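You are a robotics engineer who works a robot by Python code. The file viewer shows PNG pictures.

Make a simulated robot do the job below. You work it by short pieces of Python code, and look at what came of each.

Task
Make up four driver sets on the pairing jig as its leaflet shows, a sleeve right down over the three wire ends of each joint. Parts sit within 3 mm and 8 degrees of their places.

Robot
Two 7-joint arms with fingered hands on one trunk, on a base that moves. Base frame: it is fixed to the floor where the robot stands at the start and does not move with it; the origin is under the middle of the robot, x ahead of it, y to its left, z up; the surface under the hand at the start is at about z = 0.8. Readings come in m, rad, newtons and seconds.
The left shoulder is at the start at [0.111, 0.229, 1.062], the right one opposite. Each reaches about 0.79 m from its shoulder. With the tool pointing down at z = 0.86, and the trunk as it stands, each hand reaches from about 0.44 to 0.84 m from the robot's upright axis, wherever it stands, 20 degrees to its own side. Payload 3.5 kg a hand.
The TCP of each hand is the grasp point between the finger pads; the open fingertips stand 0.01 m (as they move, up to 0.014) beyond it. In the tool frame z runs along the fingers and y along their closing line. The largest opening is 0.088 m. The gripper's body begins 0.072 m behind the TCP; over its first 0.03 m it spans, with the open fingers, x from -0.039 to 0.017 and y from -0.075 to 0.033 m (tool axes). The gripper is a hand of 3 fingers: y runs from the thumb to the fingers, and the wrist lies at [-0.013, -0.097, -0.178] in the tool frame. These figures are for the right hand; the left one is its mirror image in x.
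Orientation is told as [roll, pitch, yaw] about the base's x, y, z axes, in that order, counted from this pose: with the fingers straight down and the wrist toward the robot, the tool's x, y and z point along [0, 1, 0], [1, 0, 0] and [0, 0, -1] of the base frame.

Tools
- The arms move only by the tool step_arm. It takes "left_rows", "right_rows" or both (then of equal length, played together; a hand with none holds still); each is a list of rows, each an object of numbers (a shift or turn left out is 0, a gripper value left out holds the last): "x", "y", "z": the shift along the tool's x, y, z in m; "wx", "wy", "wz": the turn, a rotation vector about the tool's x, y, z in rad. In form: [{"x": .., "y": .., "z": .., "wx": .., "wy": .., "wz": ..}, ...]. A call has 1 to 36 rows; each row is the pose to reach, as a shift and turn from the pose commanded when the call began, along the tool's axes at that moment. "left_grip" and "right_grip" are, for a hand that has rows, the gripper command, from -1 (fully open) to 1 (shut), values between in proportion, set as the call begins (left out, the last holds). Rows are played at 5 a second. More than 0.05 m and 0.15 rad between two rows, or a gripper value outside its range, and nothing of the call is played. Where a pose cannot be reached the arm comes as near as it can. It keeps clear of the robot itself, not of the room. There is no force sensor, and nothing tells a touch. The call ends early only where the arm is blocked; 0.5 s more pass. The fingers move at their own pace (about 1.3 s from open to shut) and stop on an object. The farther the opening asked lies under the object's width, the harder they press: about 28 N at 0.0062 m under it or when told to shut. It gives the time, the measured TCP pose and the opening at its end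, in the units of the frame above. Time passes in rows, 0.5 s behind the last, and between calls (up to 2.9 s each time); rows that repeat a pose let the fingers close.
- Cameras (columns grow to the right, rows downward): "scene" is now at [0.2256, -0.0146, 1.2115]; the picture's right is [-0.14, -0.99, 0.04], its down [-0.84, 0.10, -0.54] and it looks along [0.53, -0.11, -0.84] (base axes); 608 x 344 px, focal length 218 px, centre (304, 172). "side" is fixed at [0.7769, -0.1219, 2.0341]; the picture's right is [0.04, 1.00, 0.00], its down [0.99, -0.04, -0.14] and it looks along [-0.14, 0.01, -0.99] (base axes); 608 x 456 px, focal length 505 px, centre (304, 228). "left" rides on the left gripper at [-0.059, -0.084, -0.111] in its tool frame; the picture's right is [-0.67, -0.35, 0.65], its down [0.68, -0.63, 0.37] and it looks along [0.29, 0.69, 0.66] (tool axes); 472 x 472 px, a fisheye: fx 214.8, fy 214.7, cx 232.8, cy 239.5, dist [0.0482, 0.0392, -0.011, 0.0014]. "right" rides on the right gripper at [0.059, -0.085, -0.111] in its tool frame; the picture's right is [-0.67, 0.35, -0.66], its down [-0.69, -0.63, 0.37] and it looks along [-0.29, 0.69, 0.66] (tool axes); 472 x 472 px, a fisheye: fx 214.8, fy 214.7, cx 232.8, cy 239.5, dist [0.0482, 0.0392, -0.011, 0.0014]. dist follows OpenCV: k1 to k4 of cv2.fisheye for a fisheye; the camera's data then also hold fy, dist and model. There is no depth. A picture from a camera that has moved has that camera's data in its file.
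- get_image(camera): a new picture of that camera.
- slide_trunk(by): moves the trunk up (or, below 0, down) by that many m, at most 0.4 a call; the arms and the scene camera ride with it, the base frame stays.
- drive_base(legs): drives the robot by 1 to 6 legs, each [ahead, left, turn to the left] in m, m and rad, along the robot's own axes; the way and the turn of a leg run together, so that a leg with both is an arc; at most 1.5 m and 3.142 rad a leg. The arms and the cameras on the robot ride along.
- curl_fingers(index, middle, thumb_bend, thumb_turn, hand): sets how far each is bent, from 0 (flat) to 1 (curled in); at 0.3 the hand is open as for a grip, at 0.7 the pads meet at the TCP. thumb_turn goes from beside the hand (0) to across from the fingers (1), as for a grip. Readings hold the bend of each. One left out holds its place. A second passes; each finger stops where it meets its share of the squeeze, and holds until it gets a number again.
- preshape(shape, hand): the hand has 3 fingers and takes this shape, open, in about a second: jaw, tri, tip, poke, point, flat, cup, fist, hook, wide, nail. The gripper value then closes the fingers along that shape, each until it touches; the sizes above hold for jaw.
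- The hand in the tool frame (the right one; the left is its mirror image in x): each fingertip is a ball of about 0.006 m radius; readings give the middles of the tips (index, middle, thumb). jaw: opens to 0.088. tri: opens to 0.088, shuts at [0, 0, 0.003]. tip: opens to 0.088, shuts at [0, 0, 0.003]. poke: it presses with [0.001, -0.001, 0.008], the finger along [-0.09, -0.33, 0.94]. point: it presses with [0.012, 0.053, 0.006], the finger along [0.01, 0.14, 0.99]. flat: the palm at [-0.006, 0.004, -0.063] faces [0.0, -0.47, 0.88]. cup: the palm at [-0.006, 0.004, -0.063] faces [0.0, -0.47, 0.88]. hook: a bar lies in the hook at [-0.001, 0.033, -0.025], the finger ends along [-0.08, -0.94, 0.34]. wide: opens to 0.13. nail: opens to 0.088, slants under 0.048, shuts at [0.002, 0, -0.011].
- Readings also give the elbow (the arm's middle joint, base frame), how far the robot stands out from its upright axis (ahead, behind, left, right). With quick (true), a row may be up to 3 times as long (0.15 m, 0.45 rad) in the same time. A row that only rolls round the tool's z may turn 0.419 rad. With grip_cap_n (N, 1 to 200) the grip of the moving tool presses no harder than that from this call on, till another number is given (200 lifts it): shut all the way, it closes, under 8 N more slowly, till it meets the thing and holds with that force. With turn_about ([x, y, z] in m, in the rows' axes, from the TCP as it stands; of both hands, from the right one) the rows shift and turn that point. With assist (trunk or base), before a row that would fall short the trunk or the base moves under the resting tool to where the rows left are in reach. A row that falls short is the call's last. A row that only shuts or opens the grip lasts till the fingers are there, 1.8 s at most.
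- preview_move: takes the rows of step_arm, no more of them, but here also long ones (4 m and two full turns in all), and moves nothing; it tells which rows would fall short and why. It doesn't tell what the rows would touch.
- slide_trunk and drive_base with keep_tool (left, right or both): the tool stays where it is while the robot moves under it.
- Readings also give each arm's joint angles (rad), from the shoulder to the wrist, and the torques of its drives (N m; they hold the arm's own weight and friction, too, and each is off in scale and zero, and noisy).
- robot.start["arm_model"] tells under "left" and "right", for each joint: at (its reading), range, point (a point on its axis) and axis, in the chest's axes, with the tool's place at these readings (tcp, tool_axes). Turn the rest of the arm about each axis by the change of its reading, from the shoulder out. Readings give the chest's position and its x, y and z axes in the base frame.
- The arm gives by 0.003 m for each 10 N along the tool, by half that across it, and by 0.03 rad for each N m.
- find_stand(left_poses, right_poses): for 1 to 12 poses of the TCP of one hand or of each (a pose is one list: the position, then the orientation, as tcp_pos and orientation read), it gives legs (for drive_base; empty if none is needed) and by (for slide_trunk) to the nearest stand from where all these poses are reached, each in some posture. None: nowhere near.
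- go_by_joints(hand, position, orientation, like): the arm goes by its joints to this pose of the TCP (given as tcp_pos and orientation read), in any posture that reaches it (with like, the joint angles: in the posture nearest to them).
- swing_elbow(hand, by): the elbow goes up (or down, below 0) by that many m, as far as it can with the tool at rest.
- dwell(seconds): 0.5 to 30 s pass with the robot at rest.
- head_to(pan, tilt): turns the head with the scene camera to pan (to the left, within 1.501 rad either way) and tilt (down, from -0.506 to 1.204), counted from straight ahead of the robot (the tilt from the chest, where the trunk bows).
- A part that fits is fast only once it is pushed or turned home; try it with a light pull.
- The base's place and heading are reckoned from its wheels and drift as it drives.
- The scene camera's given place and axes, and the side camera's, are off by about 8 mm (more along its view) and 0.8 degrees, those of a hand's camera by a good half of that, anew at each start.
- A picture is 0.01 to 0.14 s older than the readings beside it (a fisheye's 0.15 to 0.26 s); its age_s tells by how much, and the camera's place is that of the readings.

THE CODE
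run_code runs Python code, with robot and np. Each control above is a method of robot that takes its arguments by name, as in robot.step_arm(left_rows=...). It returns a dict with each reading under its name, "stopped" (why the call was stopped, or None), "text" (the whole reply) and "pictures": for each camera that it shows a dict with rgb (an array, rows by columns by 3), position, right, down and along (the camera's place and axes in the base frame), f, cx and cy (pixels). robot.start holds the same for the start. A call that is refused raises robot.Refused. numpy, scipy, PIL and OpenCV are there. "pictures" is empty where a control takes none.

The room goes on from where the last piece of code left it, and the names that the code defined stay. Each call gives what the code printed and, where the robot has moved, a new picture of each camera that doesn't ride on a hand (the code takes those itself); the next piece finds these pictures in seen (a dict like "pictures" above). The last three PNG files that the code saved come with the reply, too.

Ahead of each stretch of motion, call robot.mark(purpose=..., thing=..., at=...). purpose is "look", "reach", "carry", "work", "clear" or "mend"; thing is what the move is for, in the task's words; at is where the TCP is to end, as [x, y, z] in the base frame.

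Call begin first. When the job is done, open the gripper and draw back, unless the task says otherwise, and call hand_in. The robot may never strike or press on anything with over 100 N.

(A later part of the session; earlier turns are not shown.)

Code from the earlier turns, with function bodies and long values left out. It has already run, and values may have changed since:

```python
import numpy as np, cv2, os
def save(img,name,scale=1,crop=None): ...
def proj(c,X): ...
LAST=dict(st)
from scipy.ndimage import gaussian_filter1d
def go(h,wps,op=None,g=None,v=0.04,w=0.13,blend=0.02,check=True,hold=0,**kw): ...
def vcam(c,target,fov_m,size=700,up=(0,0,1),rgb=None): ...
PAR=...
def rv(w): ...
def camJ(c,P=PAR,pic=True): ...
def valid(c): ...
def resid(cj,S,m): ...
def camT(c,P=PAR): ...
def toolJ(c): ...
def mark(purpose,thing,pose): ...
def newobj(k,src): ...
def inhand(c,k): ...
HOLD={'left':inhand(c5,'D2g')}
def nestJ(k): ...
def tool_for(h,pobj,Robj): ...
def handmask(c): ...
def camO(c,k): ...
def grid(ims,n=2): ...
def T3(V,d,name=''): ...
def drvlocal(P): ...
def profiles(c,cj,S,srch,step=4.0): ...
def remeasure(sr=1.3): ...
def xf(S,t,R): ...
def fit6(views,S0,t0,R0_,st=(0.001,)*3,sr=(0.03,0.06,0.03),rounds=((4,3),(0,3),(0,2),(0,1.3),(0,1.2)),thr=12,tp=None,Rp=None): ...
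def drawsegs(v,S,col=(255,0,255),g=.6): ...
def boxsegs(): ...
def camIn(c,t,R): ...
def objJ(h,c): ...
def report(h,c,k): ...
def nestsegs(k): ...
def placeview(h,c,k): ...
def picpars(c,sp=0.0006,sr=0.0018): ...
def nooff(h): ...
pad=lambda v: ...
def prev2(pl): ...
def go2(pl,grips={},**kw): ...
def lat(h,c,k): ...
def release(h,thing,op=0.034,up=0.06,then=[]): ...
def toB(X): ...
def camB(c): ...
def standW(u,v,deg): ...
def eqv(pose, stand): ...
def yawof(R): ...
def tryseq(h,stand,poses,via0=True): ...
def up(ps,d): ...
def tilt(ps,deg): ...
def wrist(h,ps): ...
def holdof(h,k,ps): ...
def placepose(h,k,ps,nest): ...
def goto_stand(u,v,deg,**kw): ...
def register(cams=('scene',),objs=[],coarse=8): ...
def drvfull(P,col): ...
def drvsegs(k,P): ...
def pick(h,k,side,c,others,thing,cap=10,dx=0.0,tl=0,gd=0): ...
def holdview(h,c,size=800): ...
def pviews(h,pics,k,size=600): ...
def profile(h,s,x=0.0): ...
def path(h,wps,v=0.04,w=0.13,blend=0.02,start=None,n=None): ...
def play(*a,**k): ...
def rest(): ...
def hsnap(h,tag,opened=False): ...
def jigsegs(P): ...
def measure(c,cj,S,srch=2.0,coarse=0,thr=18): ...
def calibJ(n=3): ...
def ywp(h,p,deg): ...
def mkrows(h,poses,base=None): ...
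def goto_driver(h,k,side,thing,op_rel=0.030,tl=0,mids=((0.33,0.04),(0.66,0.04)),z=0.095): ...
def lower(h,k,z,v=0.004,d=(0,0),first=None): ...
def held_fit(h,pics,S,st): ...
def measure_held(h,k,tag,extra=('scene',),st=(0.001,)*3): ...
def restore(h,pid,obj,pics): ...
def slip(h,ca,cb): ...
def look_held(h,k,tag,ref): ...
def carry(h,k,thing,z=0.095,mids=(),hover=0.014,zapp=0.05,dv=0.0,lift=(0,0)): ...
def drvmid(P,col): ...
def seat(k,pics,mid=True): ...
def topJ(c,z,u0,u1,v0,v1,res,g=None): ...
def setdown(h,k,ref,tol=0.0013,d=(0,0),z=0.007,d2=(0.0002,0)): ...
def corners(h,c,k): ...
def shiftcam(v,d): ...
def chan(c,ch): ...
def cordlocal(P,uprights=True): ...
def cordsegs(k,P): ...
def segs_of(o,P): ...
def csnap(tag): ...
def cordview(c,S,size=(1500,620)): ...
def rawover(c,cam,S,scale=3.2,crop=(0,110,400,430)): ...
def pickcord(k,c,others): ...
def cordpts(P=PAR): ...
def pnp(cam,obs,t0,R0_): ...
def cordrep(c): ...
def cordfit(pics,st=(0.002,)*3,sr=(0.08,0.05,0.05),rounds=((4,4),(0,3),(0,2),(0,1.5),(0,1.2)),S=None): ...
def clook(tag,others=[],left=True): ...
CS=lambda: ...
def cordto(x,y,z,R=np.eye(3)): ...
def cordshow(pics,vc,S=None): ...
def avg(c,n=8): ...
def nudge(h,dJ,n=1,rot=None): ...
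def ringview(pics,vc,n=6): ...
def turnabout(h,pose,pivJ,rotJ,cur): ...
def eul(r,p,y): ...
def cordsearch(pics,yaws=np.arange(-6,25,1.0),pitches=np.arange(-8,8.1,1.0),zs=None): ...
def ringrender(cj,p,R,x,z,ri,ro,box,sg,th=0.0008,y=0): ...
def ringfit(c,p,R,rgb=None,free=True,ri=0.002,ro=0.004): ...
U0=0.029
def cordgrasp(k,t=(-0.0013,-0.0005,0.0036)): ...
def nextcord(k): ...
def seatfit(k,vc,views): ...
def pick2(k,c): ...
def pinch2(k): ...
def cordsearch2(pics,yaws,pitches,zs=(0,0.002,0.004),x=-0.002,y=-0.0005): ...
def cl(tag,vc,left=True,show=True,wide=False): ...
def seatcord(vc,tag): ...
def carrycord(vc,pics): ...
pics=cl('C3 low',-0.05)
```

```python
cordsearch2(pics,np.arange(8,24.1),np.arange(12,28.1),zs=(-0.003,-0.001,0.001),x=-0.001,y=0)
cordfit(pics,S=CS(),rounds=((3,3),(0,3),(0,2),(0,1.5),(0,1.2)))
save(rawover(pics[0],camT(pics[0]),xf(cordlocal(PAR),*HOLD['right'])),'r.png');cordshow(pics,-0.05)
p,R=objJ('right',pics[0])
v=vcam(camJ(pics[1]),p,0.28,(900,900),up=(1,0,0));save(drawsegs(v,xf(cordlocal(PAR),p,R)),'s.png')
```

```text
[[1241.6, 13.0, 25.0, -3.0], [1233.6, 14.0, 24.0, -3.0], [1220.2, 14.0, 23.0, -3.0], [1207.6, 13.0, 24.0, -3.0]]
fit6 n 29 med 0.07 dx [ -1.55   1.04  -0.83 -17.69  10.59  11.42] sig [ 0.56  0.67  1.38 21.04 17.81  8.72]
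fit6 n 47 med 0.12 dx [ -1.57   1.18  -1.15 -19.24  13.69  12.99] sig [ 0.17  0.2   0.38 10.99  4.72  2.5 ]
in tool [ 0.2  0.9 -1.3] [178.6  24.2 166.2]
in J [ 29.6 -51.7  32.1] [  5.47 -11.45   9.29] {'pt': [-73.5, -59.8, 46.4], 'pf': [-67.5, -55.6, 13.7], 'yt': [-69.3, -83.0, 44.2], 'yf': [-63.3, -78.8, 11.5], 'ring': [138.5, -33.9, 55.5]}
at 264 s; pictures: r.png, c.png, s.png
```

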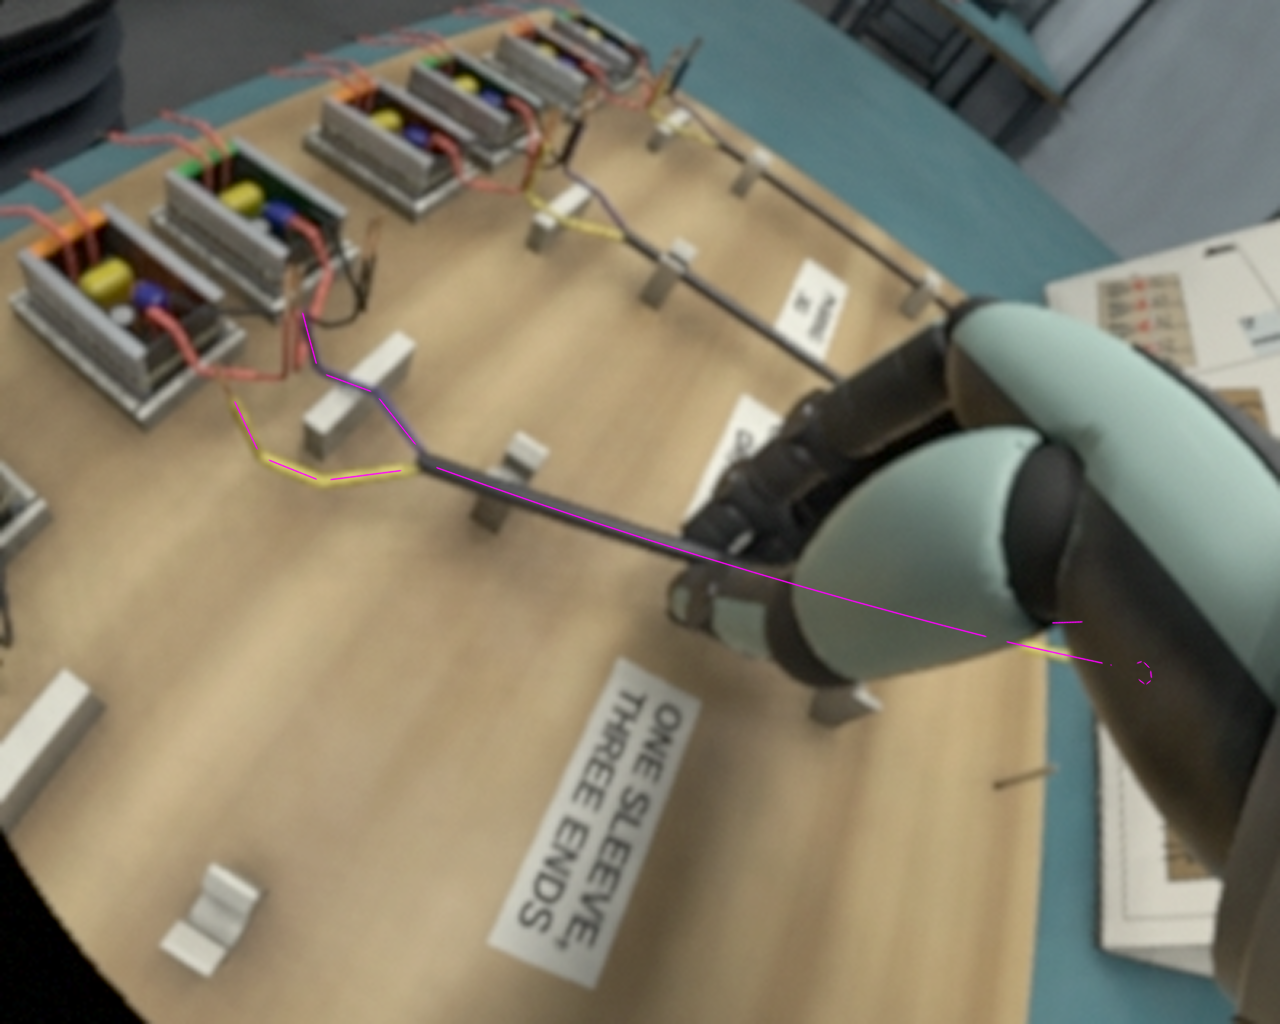

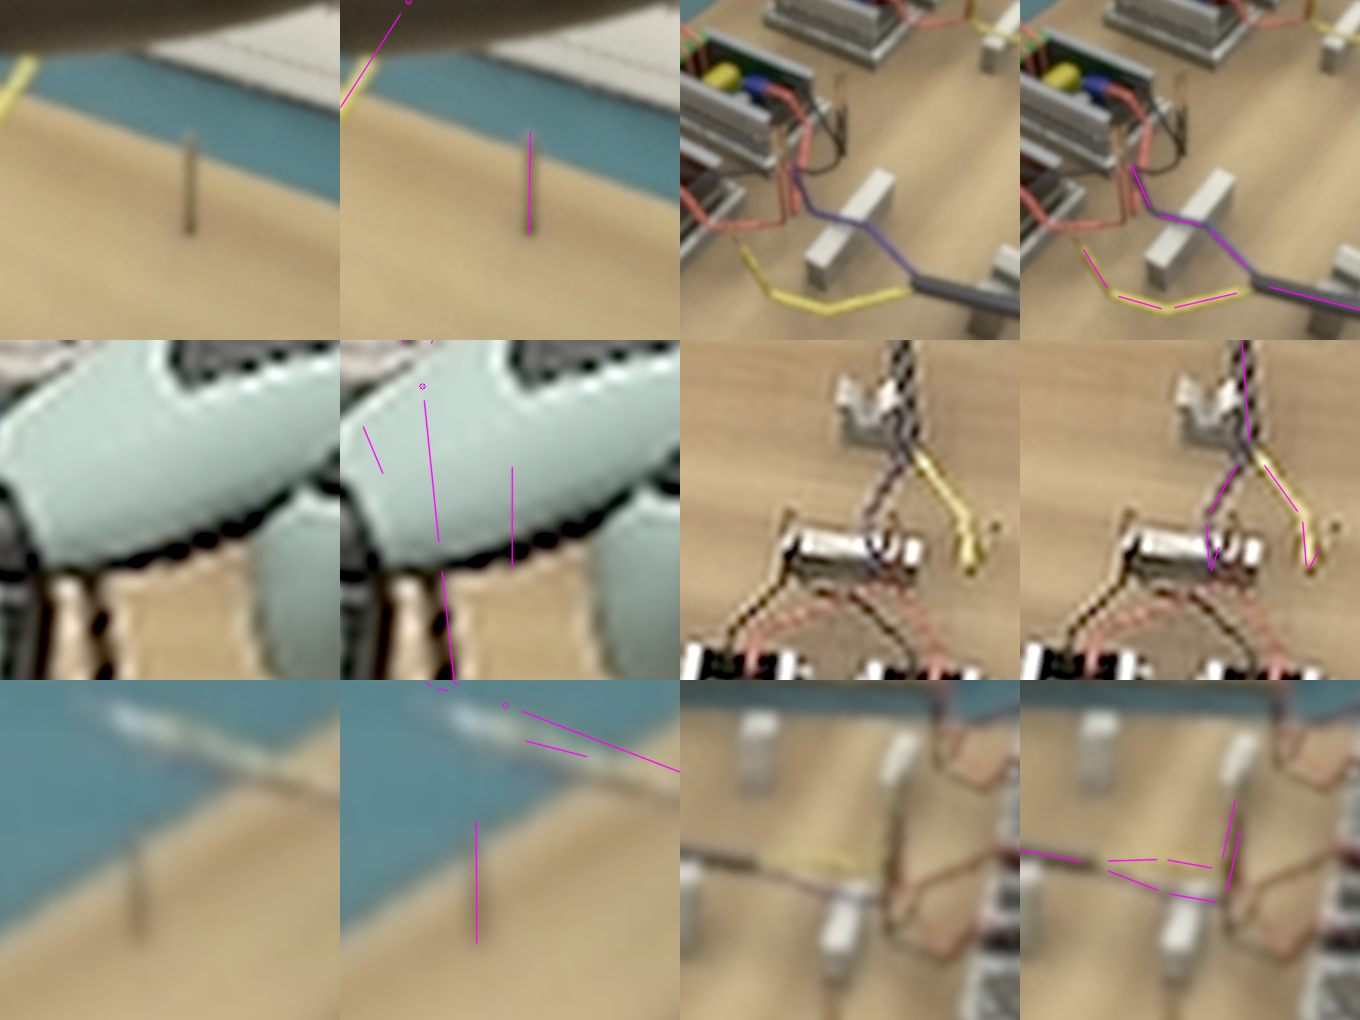

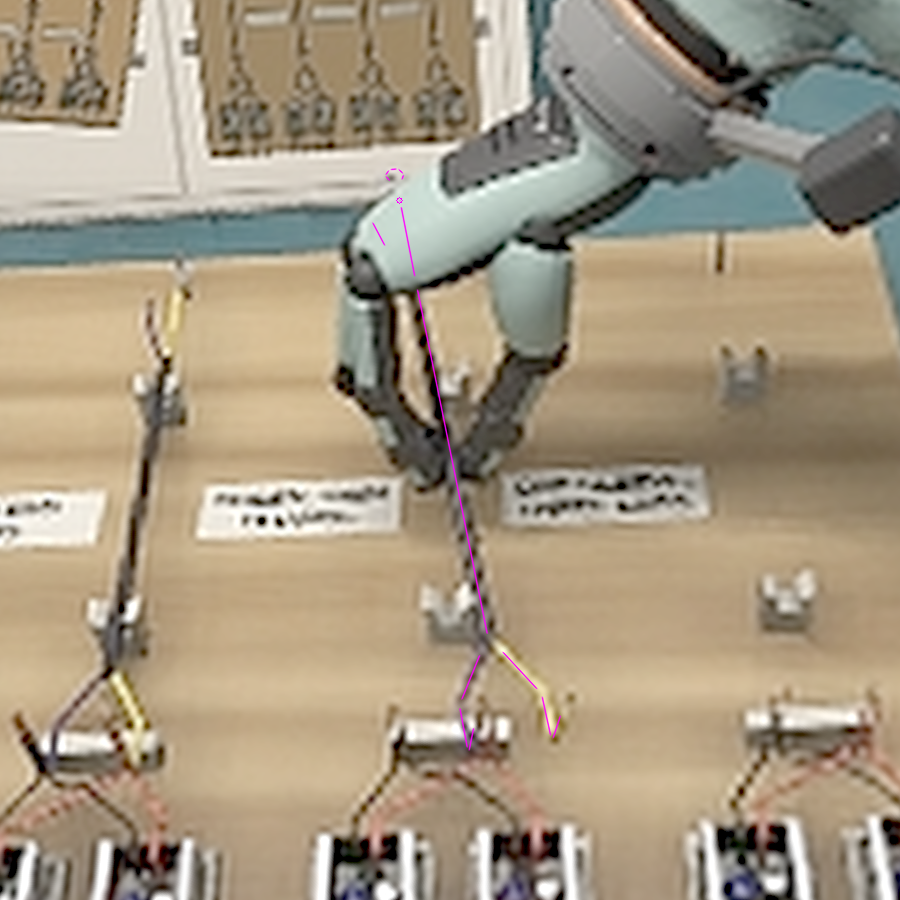

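```python
cur=toolJ(pics[0])[0];pv=objJ('right',pics[0])[0]
E=turnabout('right',nudge('right',[0.004,0,0.009]),pv,[0,0.05,0],cur);mark('mend','cord',E)
go('right',[E],v=0.004,w=0.03)
pics=clook('C3 lifted');print(LAST['right_fingertips'],LAST['right_opening'],toolJ(pics[0])[0])
cordsearch2(pics,np.arange(8,28.1),np.arange(16,36.1),zs=(-0.003,-0.001,0.001),x=0,y=0.0005)
cordfit(pics,S=CS(),rounds=((3,3),(0,3),(0,2),(0,1.5),(0,1.2)))
save(rawover(pics[0],camT(pics[0]),xf(cordlocal(PAR),*HOLD['right'])),'r.png')
p,R=objJ('right',pics[0])
v=vcam(camJ(pics[2]),p,0.28,(1200,700),up=(0,0,1),rgb=avg(pics[2]));v['rgb']=np.clip(v['rgb'],0,255).astype(np.uint8);save(drawsegs(v,xf(cordlocal(PAR),p,R)),'l.png')
```

```text
right t 265.4 tcp [ 0.6419 -0.2203  0.8493] ori [ 0.288 -0.053  1.74 ] err mm [ 2.1 -2.1  0. ] rot mrad [-3. -6.  5.] open 0.0003
222 C3 lifted {'jig': (187, 0.08)} [-0.96 -0.27  0.54  0.02 -0.06  0.13]
223 C3 lifted {'jig': (214, 0.08)} [-0.16  0.08  0.1  -0.11  0.02  0.55]
224 C3 lifted {'jig': (177, 0.1)} [ 0.58 -0.57 -0.06 -0.34  1.26  1.01]
offset mm [-0.8  2.  -1. ] mrad [ 0.5  7.  -2.9]
[[0.0046, 0.0068, 0.0027], [-0.0087, 0.004, 0.0034], [0.0008, -0.0073, 0.0016]] 0.0014 [ 0.0338 -0.0518  0.0401]
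[[1134.9, 18.0, 26.0, -3.0], [1126.1, 18.0, 27.0, -3.0], [1124.4, 18.0, 25.0, -3.0], [1119.6, 18.0, 25.0, -1.0]]
fit6 n 27 med 0.09 dx [ -1.25   0.62  -1.27 -10.46  -0.41  -2.51] sig [ 0.45  0.85  1.49 18.02 18.17 10.32]
fit6 n 51 med 0.15 dx [ -0.95  -0.03  -2.31 -18.61  24.02  -4.68] sig [ 0.16  0.33  0.33 11.12  4.11  3.78]
in tool [-0.2  0.5 -0.5] [179.1  24.6 162.3]
in J [ 34.2 -51.3  40.6] [ 7.11 -9.8  12.86] {'pt': [-67.6, -66.7, 58.0], 'pf': [-63.0, -61.4, 25.3], 'yt': [-61.9, -89.6, 55.2], 'yf': [-57.3, -84.3, 22.4], 'ring': [142.4, -26.7, 60.8]}
frame diff 0.8418154
at 266 s; pictures: scene, side, r.png, l.png
```

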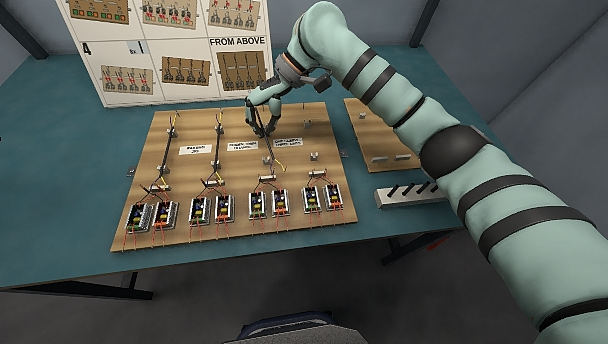

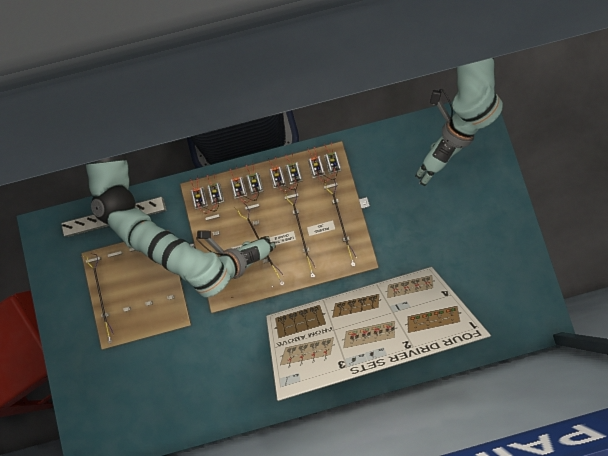

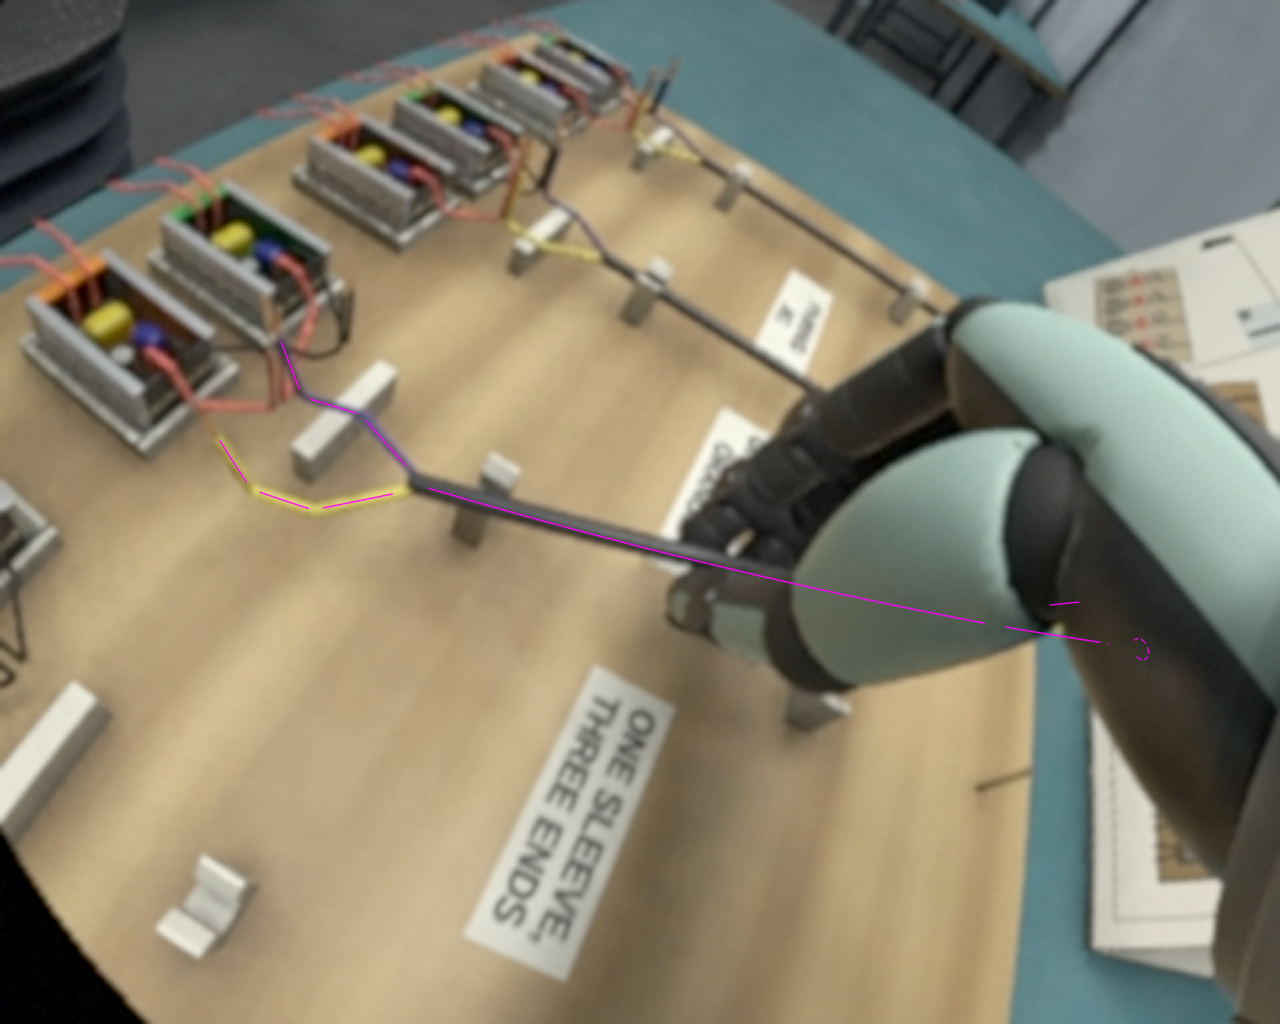

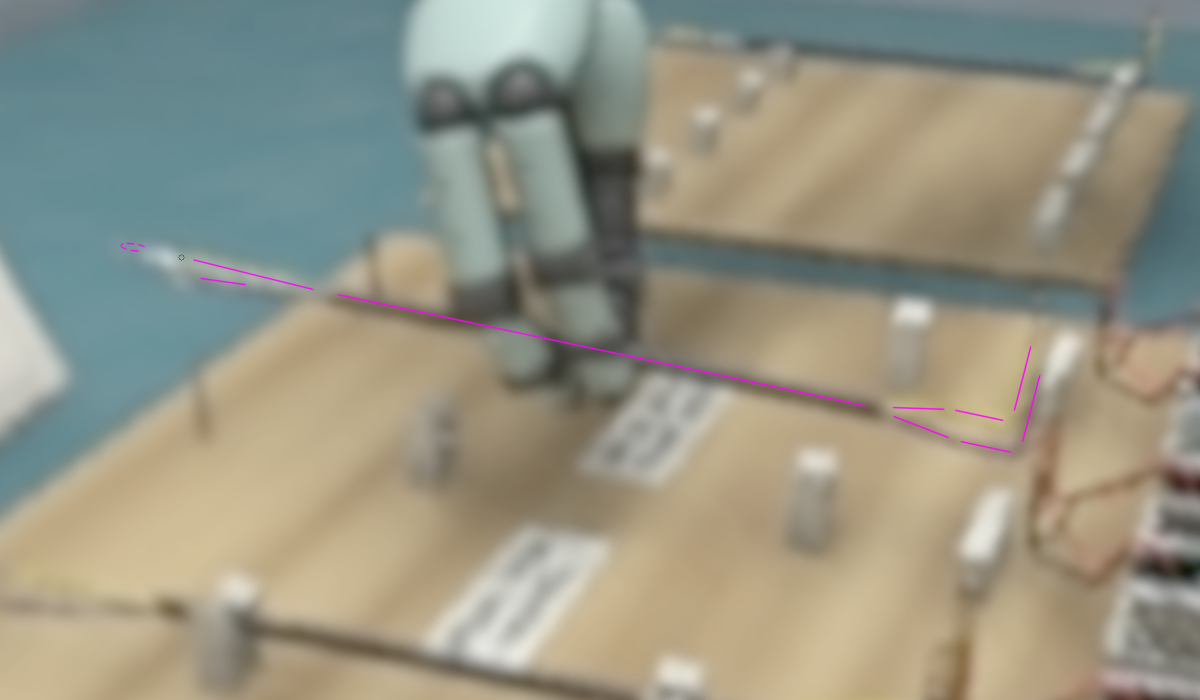

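```python
from scipy.ndimage import map_coordinates
def tubemeas(c,cj,A,B,rad,srch=2.0,step=0.004,thr=12,usemask=True):
    n=max(2,int(np.linalg.norm(B-A)/step));ts=(np.arange(n)+.5)/n;X=A+(B-A)*ts[:,None]
    G=c['rgb'].astype(np.float32).mean(2);ok=valid(c);out=[]
    for t,x in zip(ts,X):
        d=x-cj['position'];e=np.cross(d,B-A);e/=np.linalg.norm(e)
        u=proj(cj,x);ta=proj(cj,x+(B-A)*0.01)-u;ta/=np.linalg.norm(ta);N=np.array([-ta[1],ta[0]])
        w=abs((proj(cj,x+e*rad)-proj(cj,x-e*rad))@N)/2;w=max(w,0.9)
        xs=np.arange(-w-srch-2,w+srch+2.01,0.25);P=u+xs[:,None]*N
        if P.min()<2 or P[:,0].max()>G.shape[1]-2 or P[:,1].max()>G.shape[0]-2: continue
        if usemask and not ok[P[:,1].astype(int),P[:,0].astype(int)].all(): continue
        pr=np.mean([map_coordinates(G,[P[:,1]-.5+k*ta[1],P[:,0]-.5+k*ta[0]],order=3 if False else 1) for k in (-1,0,1)],0)
        g=np.gradient(gaussian_filter1d(pr,2),0.25)
        offs=np.arange(-srch,srch+.01,0.05);gl=-np.interp(offs-w,xs,g);gr=np.interp(offs+w,xs,g)
        sc=np.sqrt(np.maximum(gl,0)*np.maximum(gr,0));j=sc.argmax()
        if sc[j]<thr*0.5 or j in (0,len(offs)-1): continue
        out.append((t,u+offs[j]*N,N))
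    if not out: return None
    return dict(i=np.zeros(len(out),int),t=np.array([o[0] for o in out]),uv=np.array([o[1] for o in out]),n=np.array([o[2] for o in out]))
def fit7(views,S0,tubes,t0,R0_,st,sr,rounds,thr=12):
    x=np.zeros(6);sg=np.r_[st,sr];pose=lambda x:(t0+R0_@x[:3],R0_@rv(x[3:]))
    for co,srch in rounds:
        t,R=pose(x);M=[measure(c,cj,xf(S0,t,R),srch,co,thr) if S0 else None for c,cj in views]
        T=[[tubemeas(c,cj,t+R@a,t+R@b,r,srch+co*0.5) if cams is None or c['cam'] in cams else None for a,b,r,cams in tubes] for c,cj in views]
        def rr(x):
            t,R=pose(x);S=xf(S0,t,R);o=[resid(cj,S,m) for (c,cj),m in zip(views,M) if m is not None]
            o+=[resid(cj,[(t+R@tb[0],t+R@tb[1],'k',0)],m) for (c,cj),Tv in zip(views,T) for tb,m in zip(tubes,Tv) if m is not None]
            return np.concatenate(o)
        for it in range(4):
            r=rr(x);Jm=np.array([(rr(x+1e-5*e)-r)/1e-5 for e in np.eye(6)]).T
            sc=max(0.25,1.2*np.median(np.abs(r)));w=1/(1+(r/sc/1.5)**2)/0.3**2*0.5
            H=Jm.T@(Jm*w[:,None])+np.diag(1/sg**2);x=x-np.linalg.solve(H,Jm.T@(w*r)+x/sg**2)
    print('fit7 n',len(r),[sum(len(m['t']) for m in Tv if m is not None) for Tv in T],'med',round(float(np.median(np.abs(r))),2),'dx',np.round(x*1000,2),'sig',np.round(np.sqrt(np.diag(np.linalg.inv(H)))*1000,2))
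    return pose(x)
JT=[(np.array([-0.063,0,0]),np.array([-0.014,0,0]),0.0025,None),(np.array([0.035,0,0]),np.array([0.063,0,0]),0.0025,None)]
def cordfit(pics,S=None,st=(0.002,)*3,sr=(0.08,0.05,0.05),rounds=((3,3),(0,3),(0,2),(0,1.5),(0,1.2))):
    c=pics[0];tl=toolJ(c);S=S or CS()
    a=fit7([(c,camT(c))],S,JT,*HOLD['right'],st,sr,rounds)
    if len(pics)>1: a=fit7([(c,camT(c))]+[(s,camIn(s,*tl)) for s in pics[1:]],S,JT,*a,st,sr,((0,2),(0,1.5),(0,1.2)))
    HOLD['right']=a;cordrep(c)
cordfit(pics)
save(rawover(pics[0],camT(pics[0]),xf(cordlocal(PAR),*HOLD['right'])),'r.png')
p,R=objJ('right',pics[0])
v=vcam(camJ(pics[2]),p,0.28,(1200,700),up=(0,0,1),rgb=avg(pics[2]));v['rgb']=np.clip(v['rgb'],0,255).astype(np.uint8);save(drawsegs(v,xf(cordlocal(PAR),p,R)),'l.png')
```

```text
fit7 n 38 [12] med 0.06 dx [ -0.47   1.24  -0.4   13.15 -10.87   7.49] sig [ 0.43  0.66  1.46 17.76 17.7   7.74]
fit7 n 97 [12, 17, 19] med 0.2 dx [  0.39  -0.19   0.12 -11.56  10.79   3.01] sig [ 0.15  0.15  0.17 10.67  2.86  2.13]
in tool [ 0.1  1.5 -0.2] [178.9  24.6 161.6]
in J [ 33.9 -50.3  40.4] [ 7.1  -9.88 13.46] {'pt': [-67.8, -66.7, 57.7], 'pf': [-63.2, -61.4, 25.0], 'yt': [-61.8, -89.5, 54.9], 'yf': [-57.2, -84.2, 22.1], 'ring': [141.8, -24.6, 60.8]}
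frame diff 8.88103
at 266 s; pictures: r.png, l.png
```

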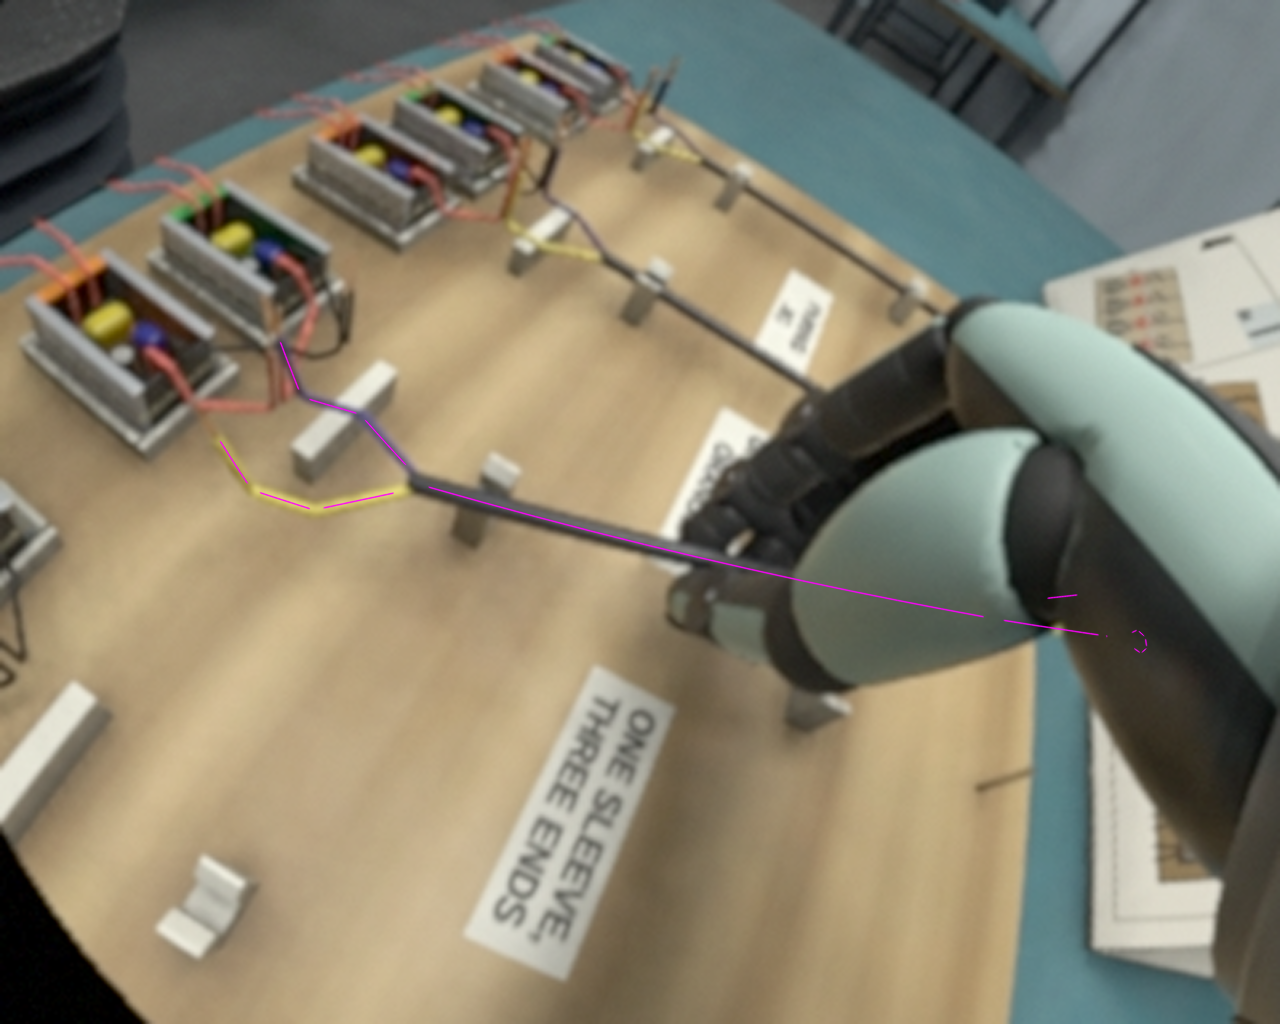

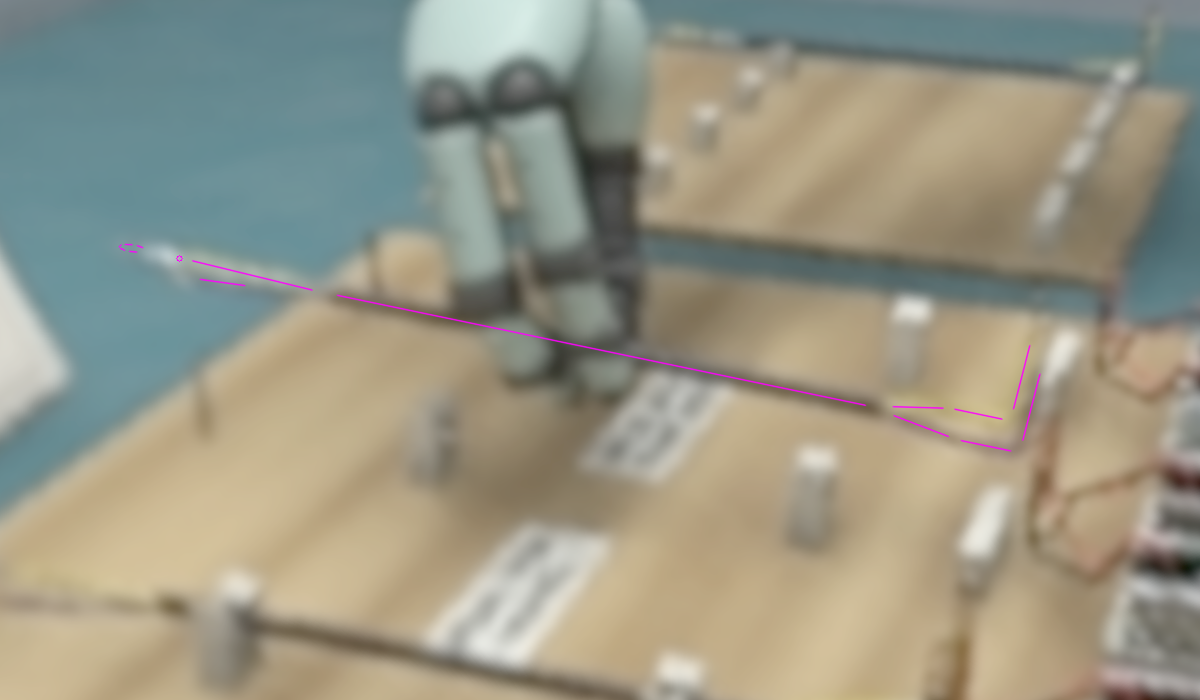

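```python
E=cordto(0.034,-0.05,0.0345,eul(1,-8.5,0))
go('right',[cordto(0.0345,-0.05,0.039,eul(2,-8.7,2)),E],v=0.005,w=0.06,blend=0.002)
pics=cl('C3 turned',-0.05,show=False);cordshow(pics,-0.05)
save(rawover(pics[0],camT(pics[0]),xf(cordlocal(PAR),*HOLD['right'])),'r.png')
```

```text
right t 267.4 tcp [ 0.6412 -0.2207  0.8436] ori [0.288 0.052 1.485] err mm [ 1.7 -2.7  0.1] rot mrad [1. 2. 2.] open 0.0014
225 C3 turned {'jig': (203, 0.11)} [-1.14  0.19  0.42 -1.7   0.28 -1.52]
226 C3 turned {'jig': (211, 0.07)} [-0.15  0.05  0.12 -0.18  0.06  0.5 ]
227 C3 turned {'jig': (177, 0.1)} [ 0.55 -0.7  -0.02 -0.2   1.23  1.1 ]
offset mm [-0.8  2.3 -1.1] mrad [-0.2 -1.1 -1.1]
[[0.0046, 0.0068, 0.0027], [-0.0087, 0.004, 0.0034], [0.0008, -0.0073, 0.0016]] 0.0014 [ 0.0335 -0.0517  0.0344]
[[1265.1, 19.4, 25.6, -2.2], [1261.6, 19.4, 24.6, -2.2], [1259.7, 18.4, 25.6, -2.2], [1258.3, 18.4, 24.6, -0.2]]
fit7 n 39 [12] med 0.08 dx [ -0.58  -0.42  -0.43 -37.58   9.05 -13.32] sig [ 0.43  0.6   1.42 17.36 17.28  7.47]
fit7 n 99 [12, 19, 19] med 0.15 dx [-0.32  0.49 -1.46 10.21  8.51  1.62] sig [ 0.14  0.13  0.18 10.24  2.73  1.84]
in tool [ 0.1  1.5 -0.1] [178.8  24.6 161.4]
in J [ 33.9 -50.2  34.4] [ 1.09 -8.07  0.09] {'pt': [-68.1, -39.1, 54.1], 'pf': [-63.4, -38.5, 20.9], 'yt': [-68.0, -62.9, 53.6], 'yf': [-63.3, -62.3, 20.4], 'ring': [145.4, -50.1, 51.3]}
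at 268 s; pictures: scene, side, c.png, r.png
```

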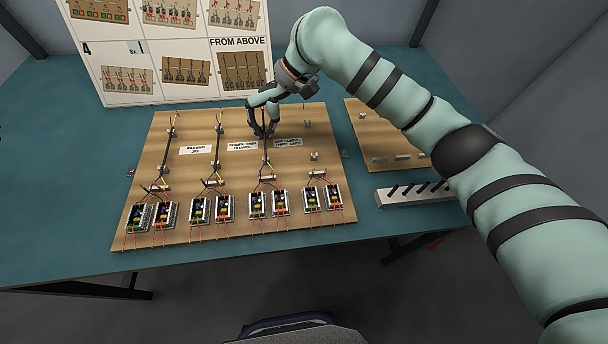

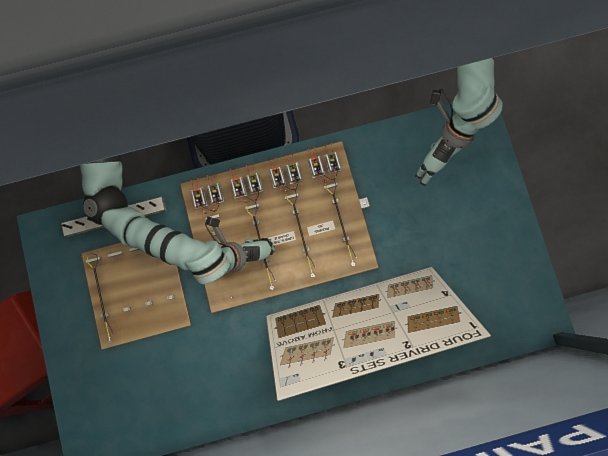

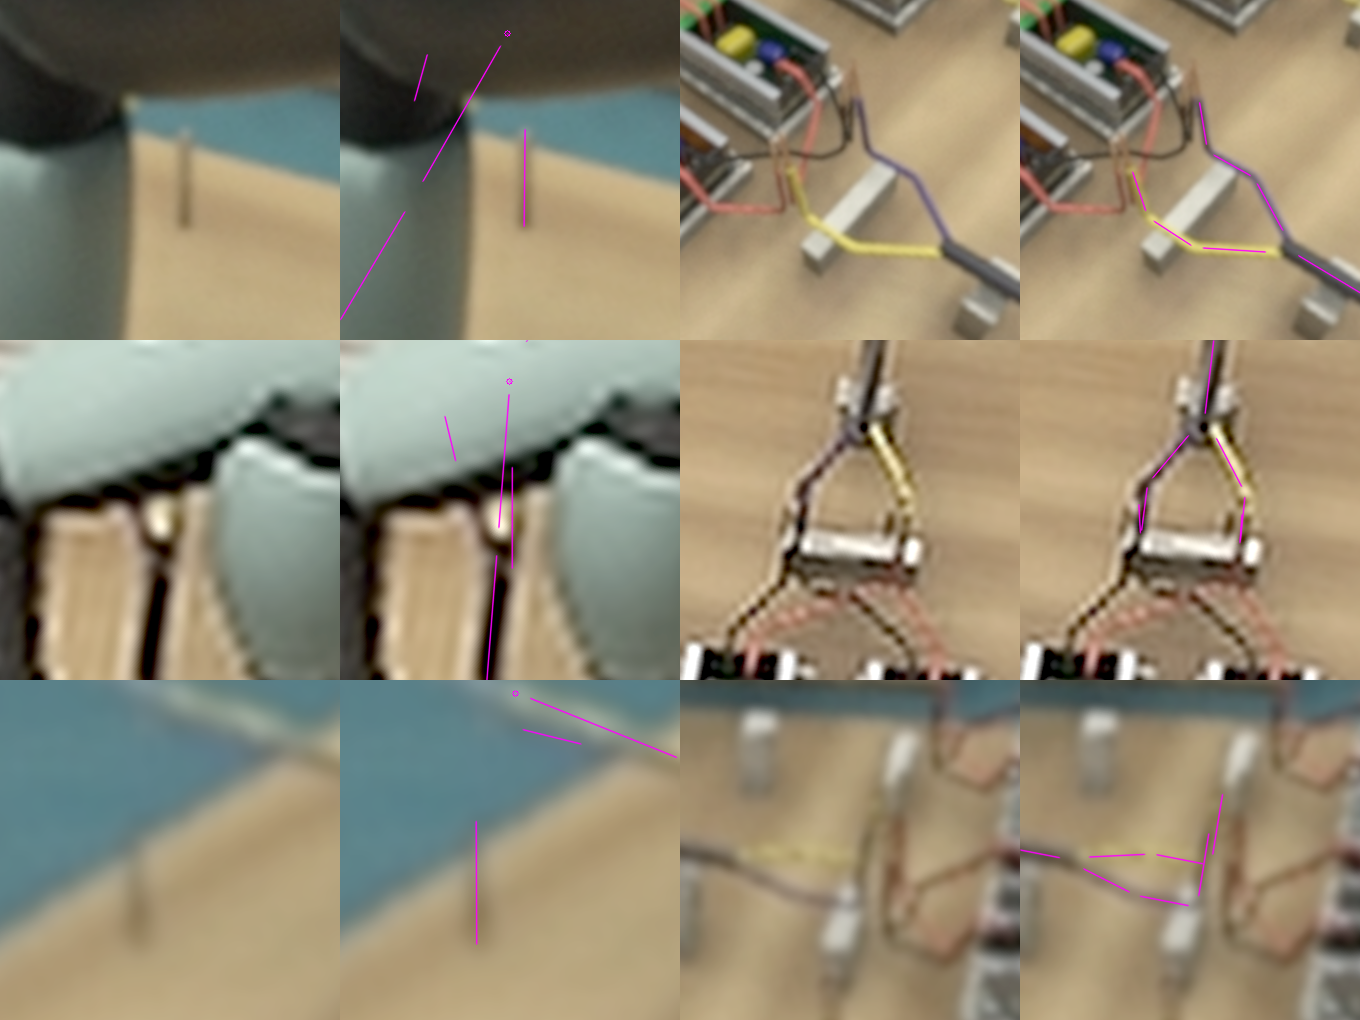

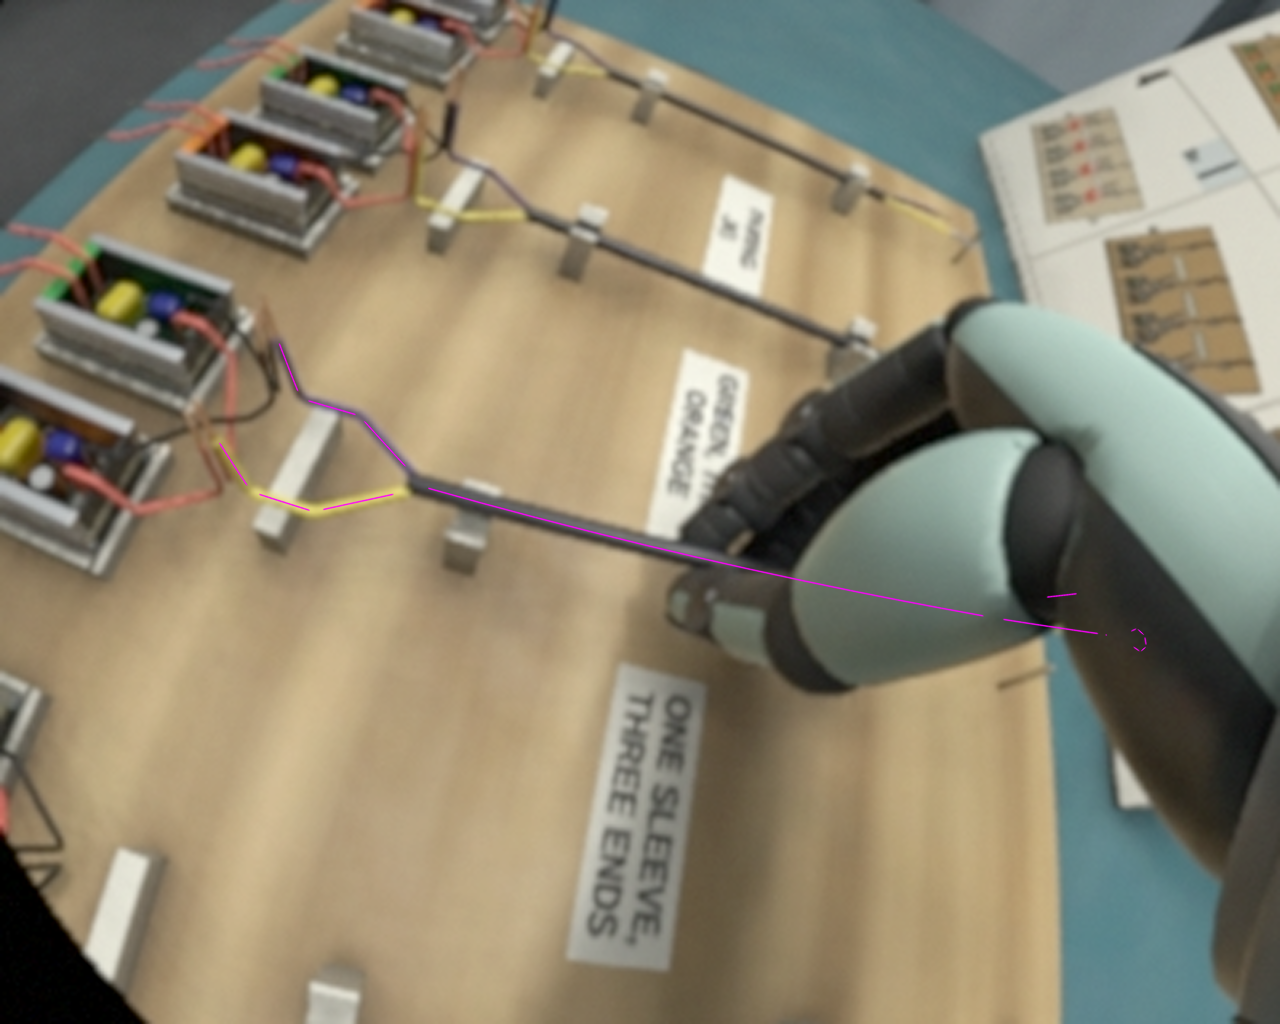

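```python
go('right',[cordto(0.0325,-0.05,0.032,eul(0.5,-3,0)),cordto(0.0303,-0.05,0.029,eul(0,0,0))],v=0.004,w=0.05,blend=0.001)
pics=cl('C3 level',-0.05,show=False);cordshow(pics,-0.05)
save(rawover(pics[0],camT(pics[0]),xf(cordlocal(PAR),*HOLD['right'])),'r.png')
```

```text
right t 269.3 tcp [ 0.6371 -0.2202  0.8392] ori [0.414 0.107 1.487] err mm [ 1.1 -1.7  1. ] rot mrad [ 5. -2. -4.] open 0.0014
228 C3 level {'jig': (200, 0.11)} [-0.27  0.24 -0.34 -2.21 -1.37 -0.75]
229 C3 level {'jig': (210, 0.07)} [-0.14  0.08  0.13 -0.13  0.08  0.54]
230 C3 level {'jig': (173, 0.09)} [ 0.61 -0.67  0.01 -0.18  1.31  0.95]
offset mm [-1.3  1.9 -1. ] mrad [-4.4  4.   4.8]
[[0.0046, 0.0068, 0.0027], [-0.0087, 0.004, 0.0034], [0.0008, -0.0073, 0.0016]] 0.0014 [ 0.0305 -0.0512  0.029 ]
[[1255.2, 19.6, 24.6, -2.1], [1254.4, 18.6, 24.6, -2.1], [1253.7, 19.6, 23.6, -2.1], [1250.9, 18.6, 25.6, -2.1]]
fit7 n 39 [12] med 0.07 dx [ -0.91   0.04  -1.12 -24.85  -7.16 -15.24] sig [ 0.41  0.64  1.5  17.54 18.68  7.97]
fit7 n 97 [12, 18, 18] med 0.18 dx [ 0.02 -0.03 -0.41 -0.04  6.8   0.27] sig [ 0.15  0.12  0.19 10.51  3.09  1.85]
in tool [ 0.3  1.5 -0.3] [179.   24.7 161.4]
in J [ 30.8 -49.7  29.2] [ 0.41 -0.37 -0.29] {'pt': [-67.5, -37.6, 62.2], 'pf': [-67.3, -37.4, 28.7], 'yt': [-67.6, -61.4, 62.0], 'yf': [-67.4, -61.1, 28.5], 'ring': [143.6, -50.3, 31.0]}
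at 270 s; pictures: scene, side, c.png, r.png
```

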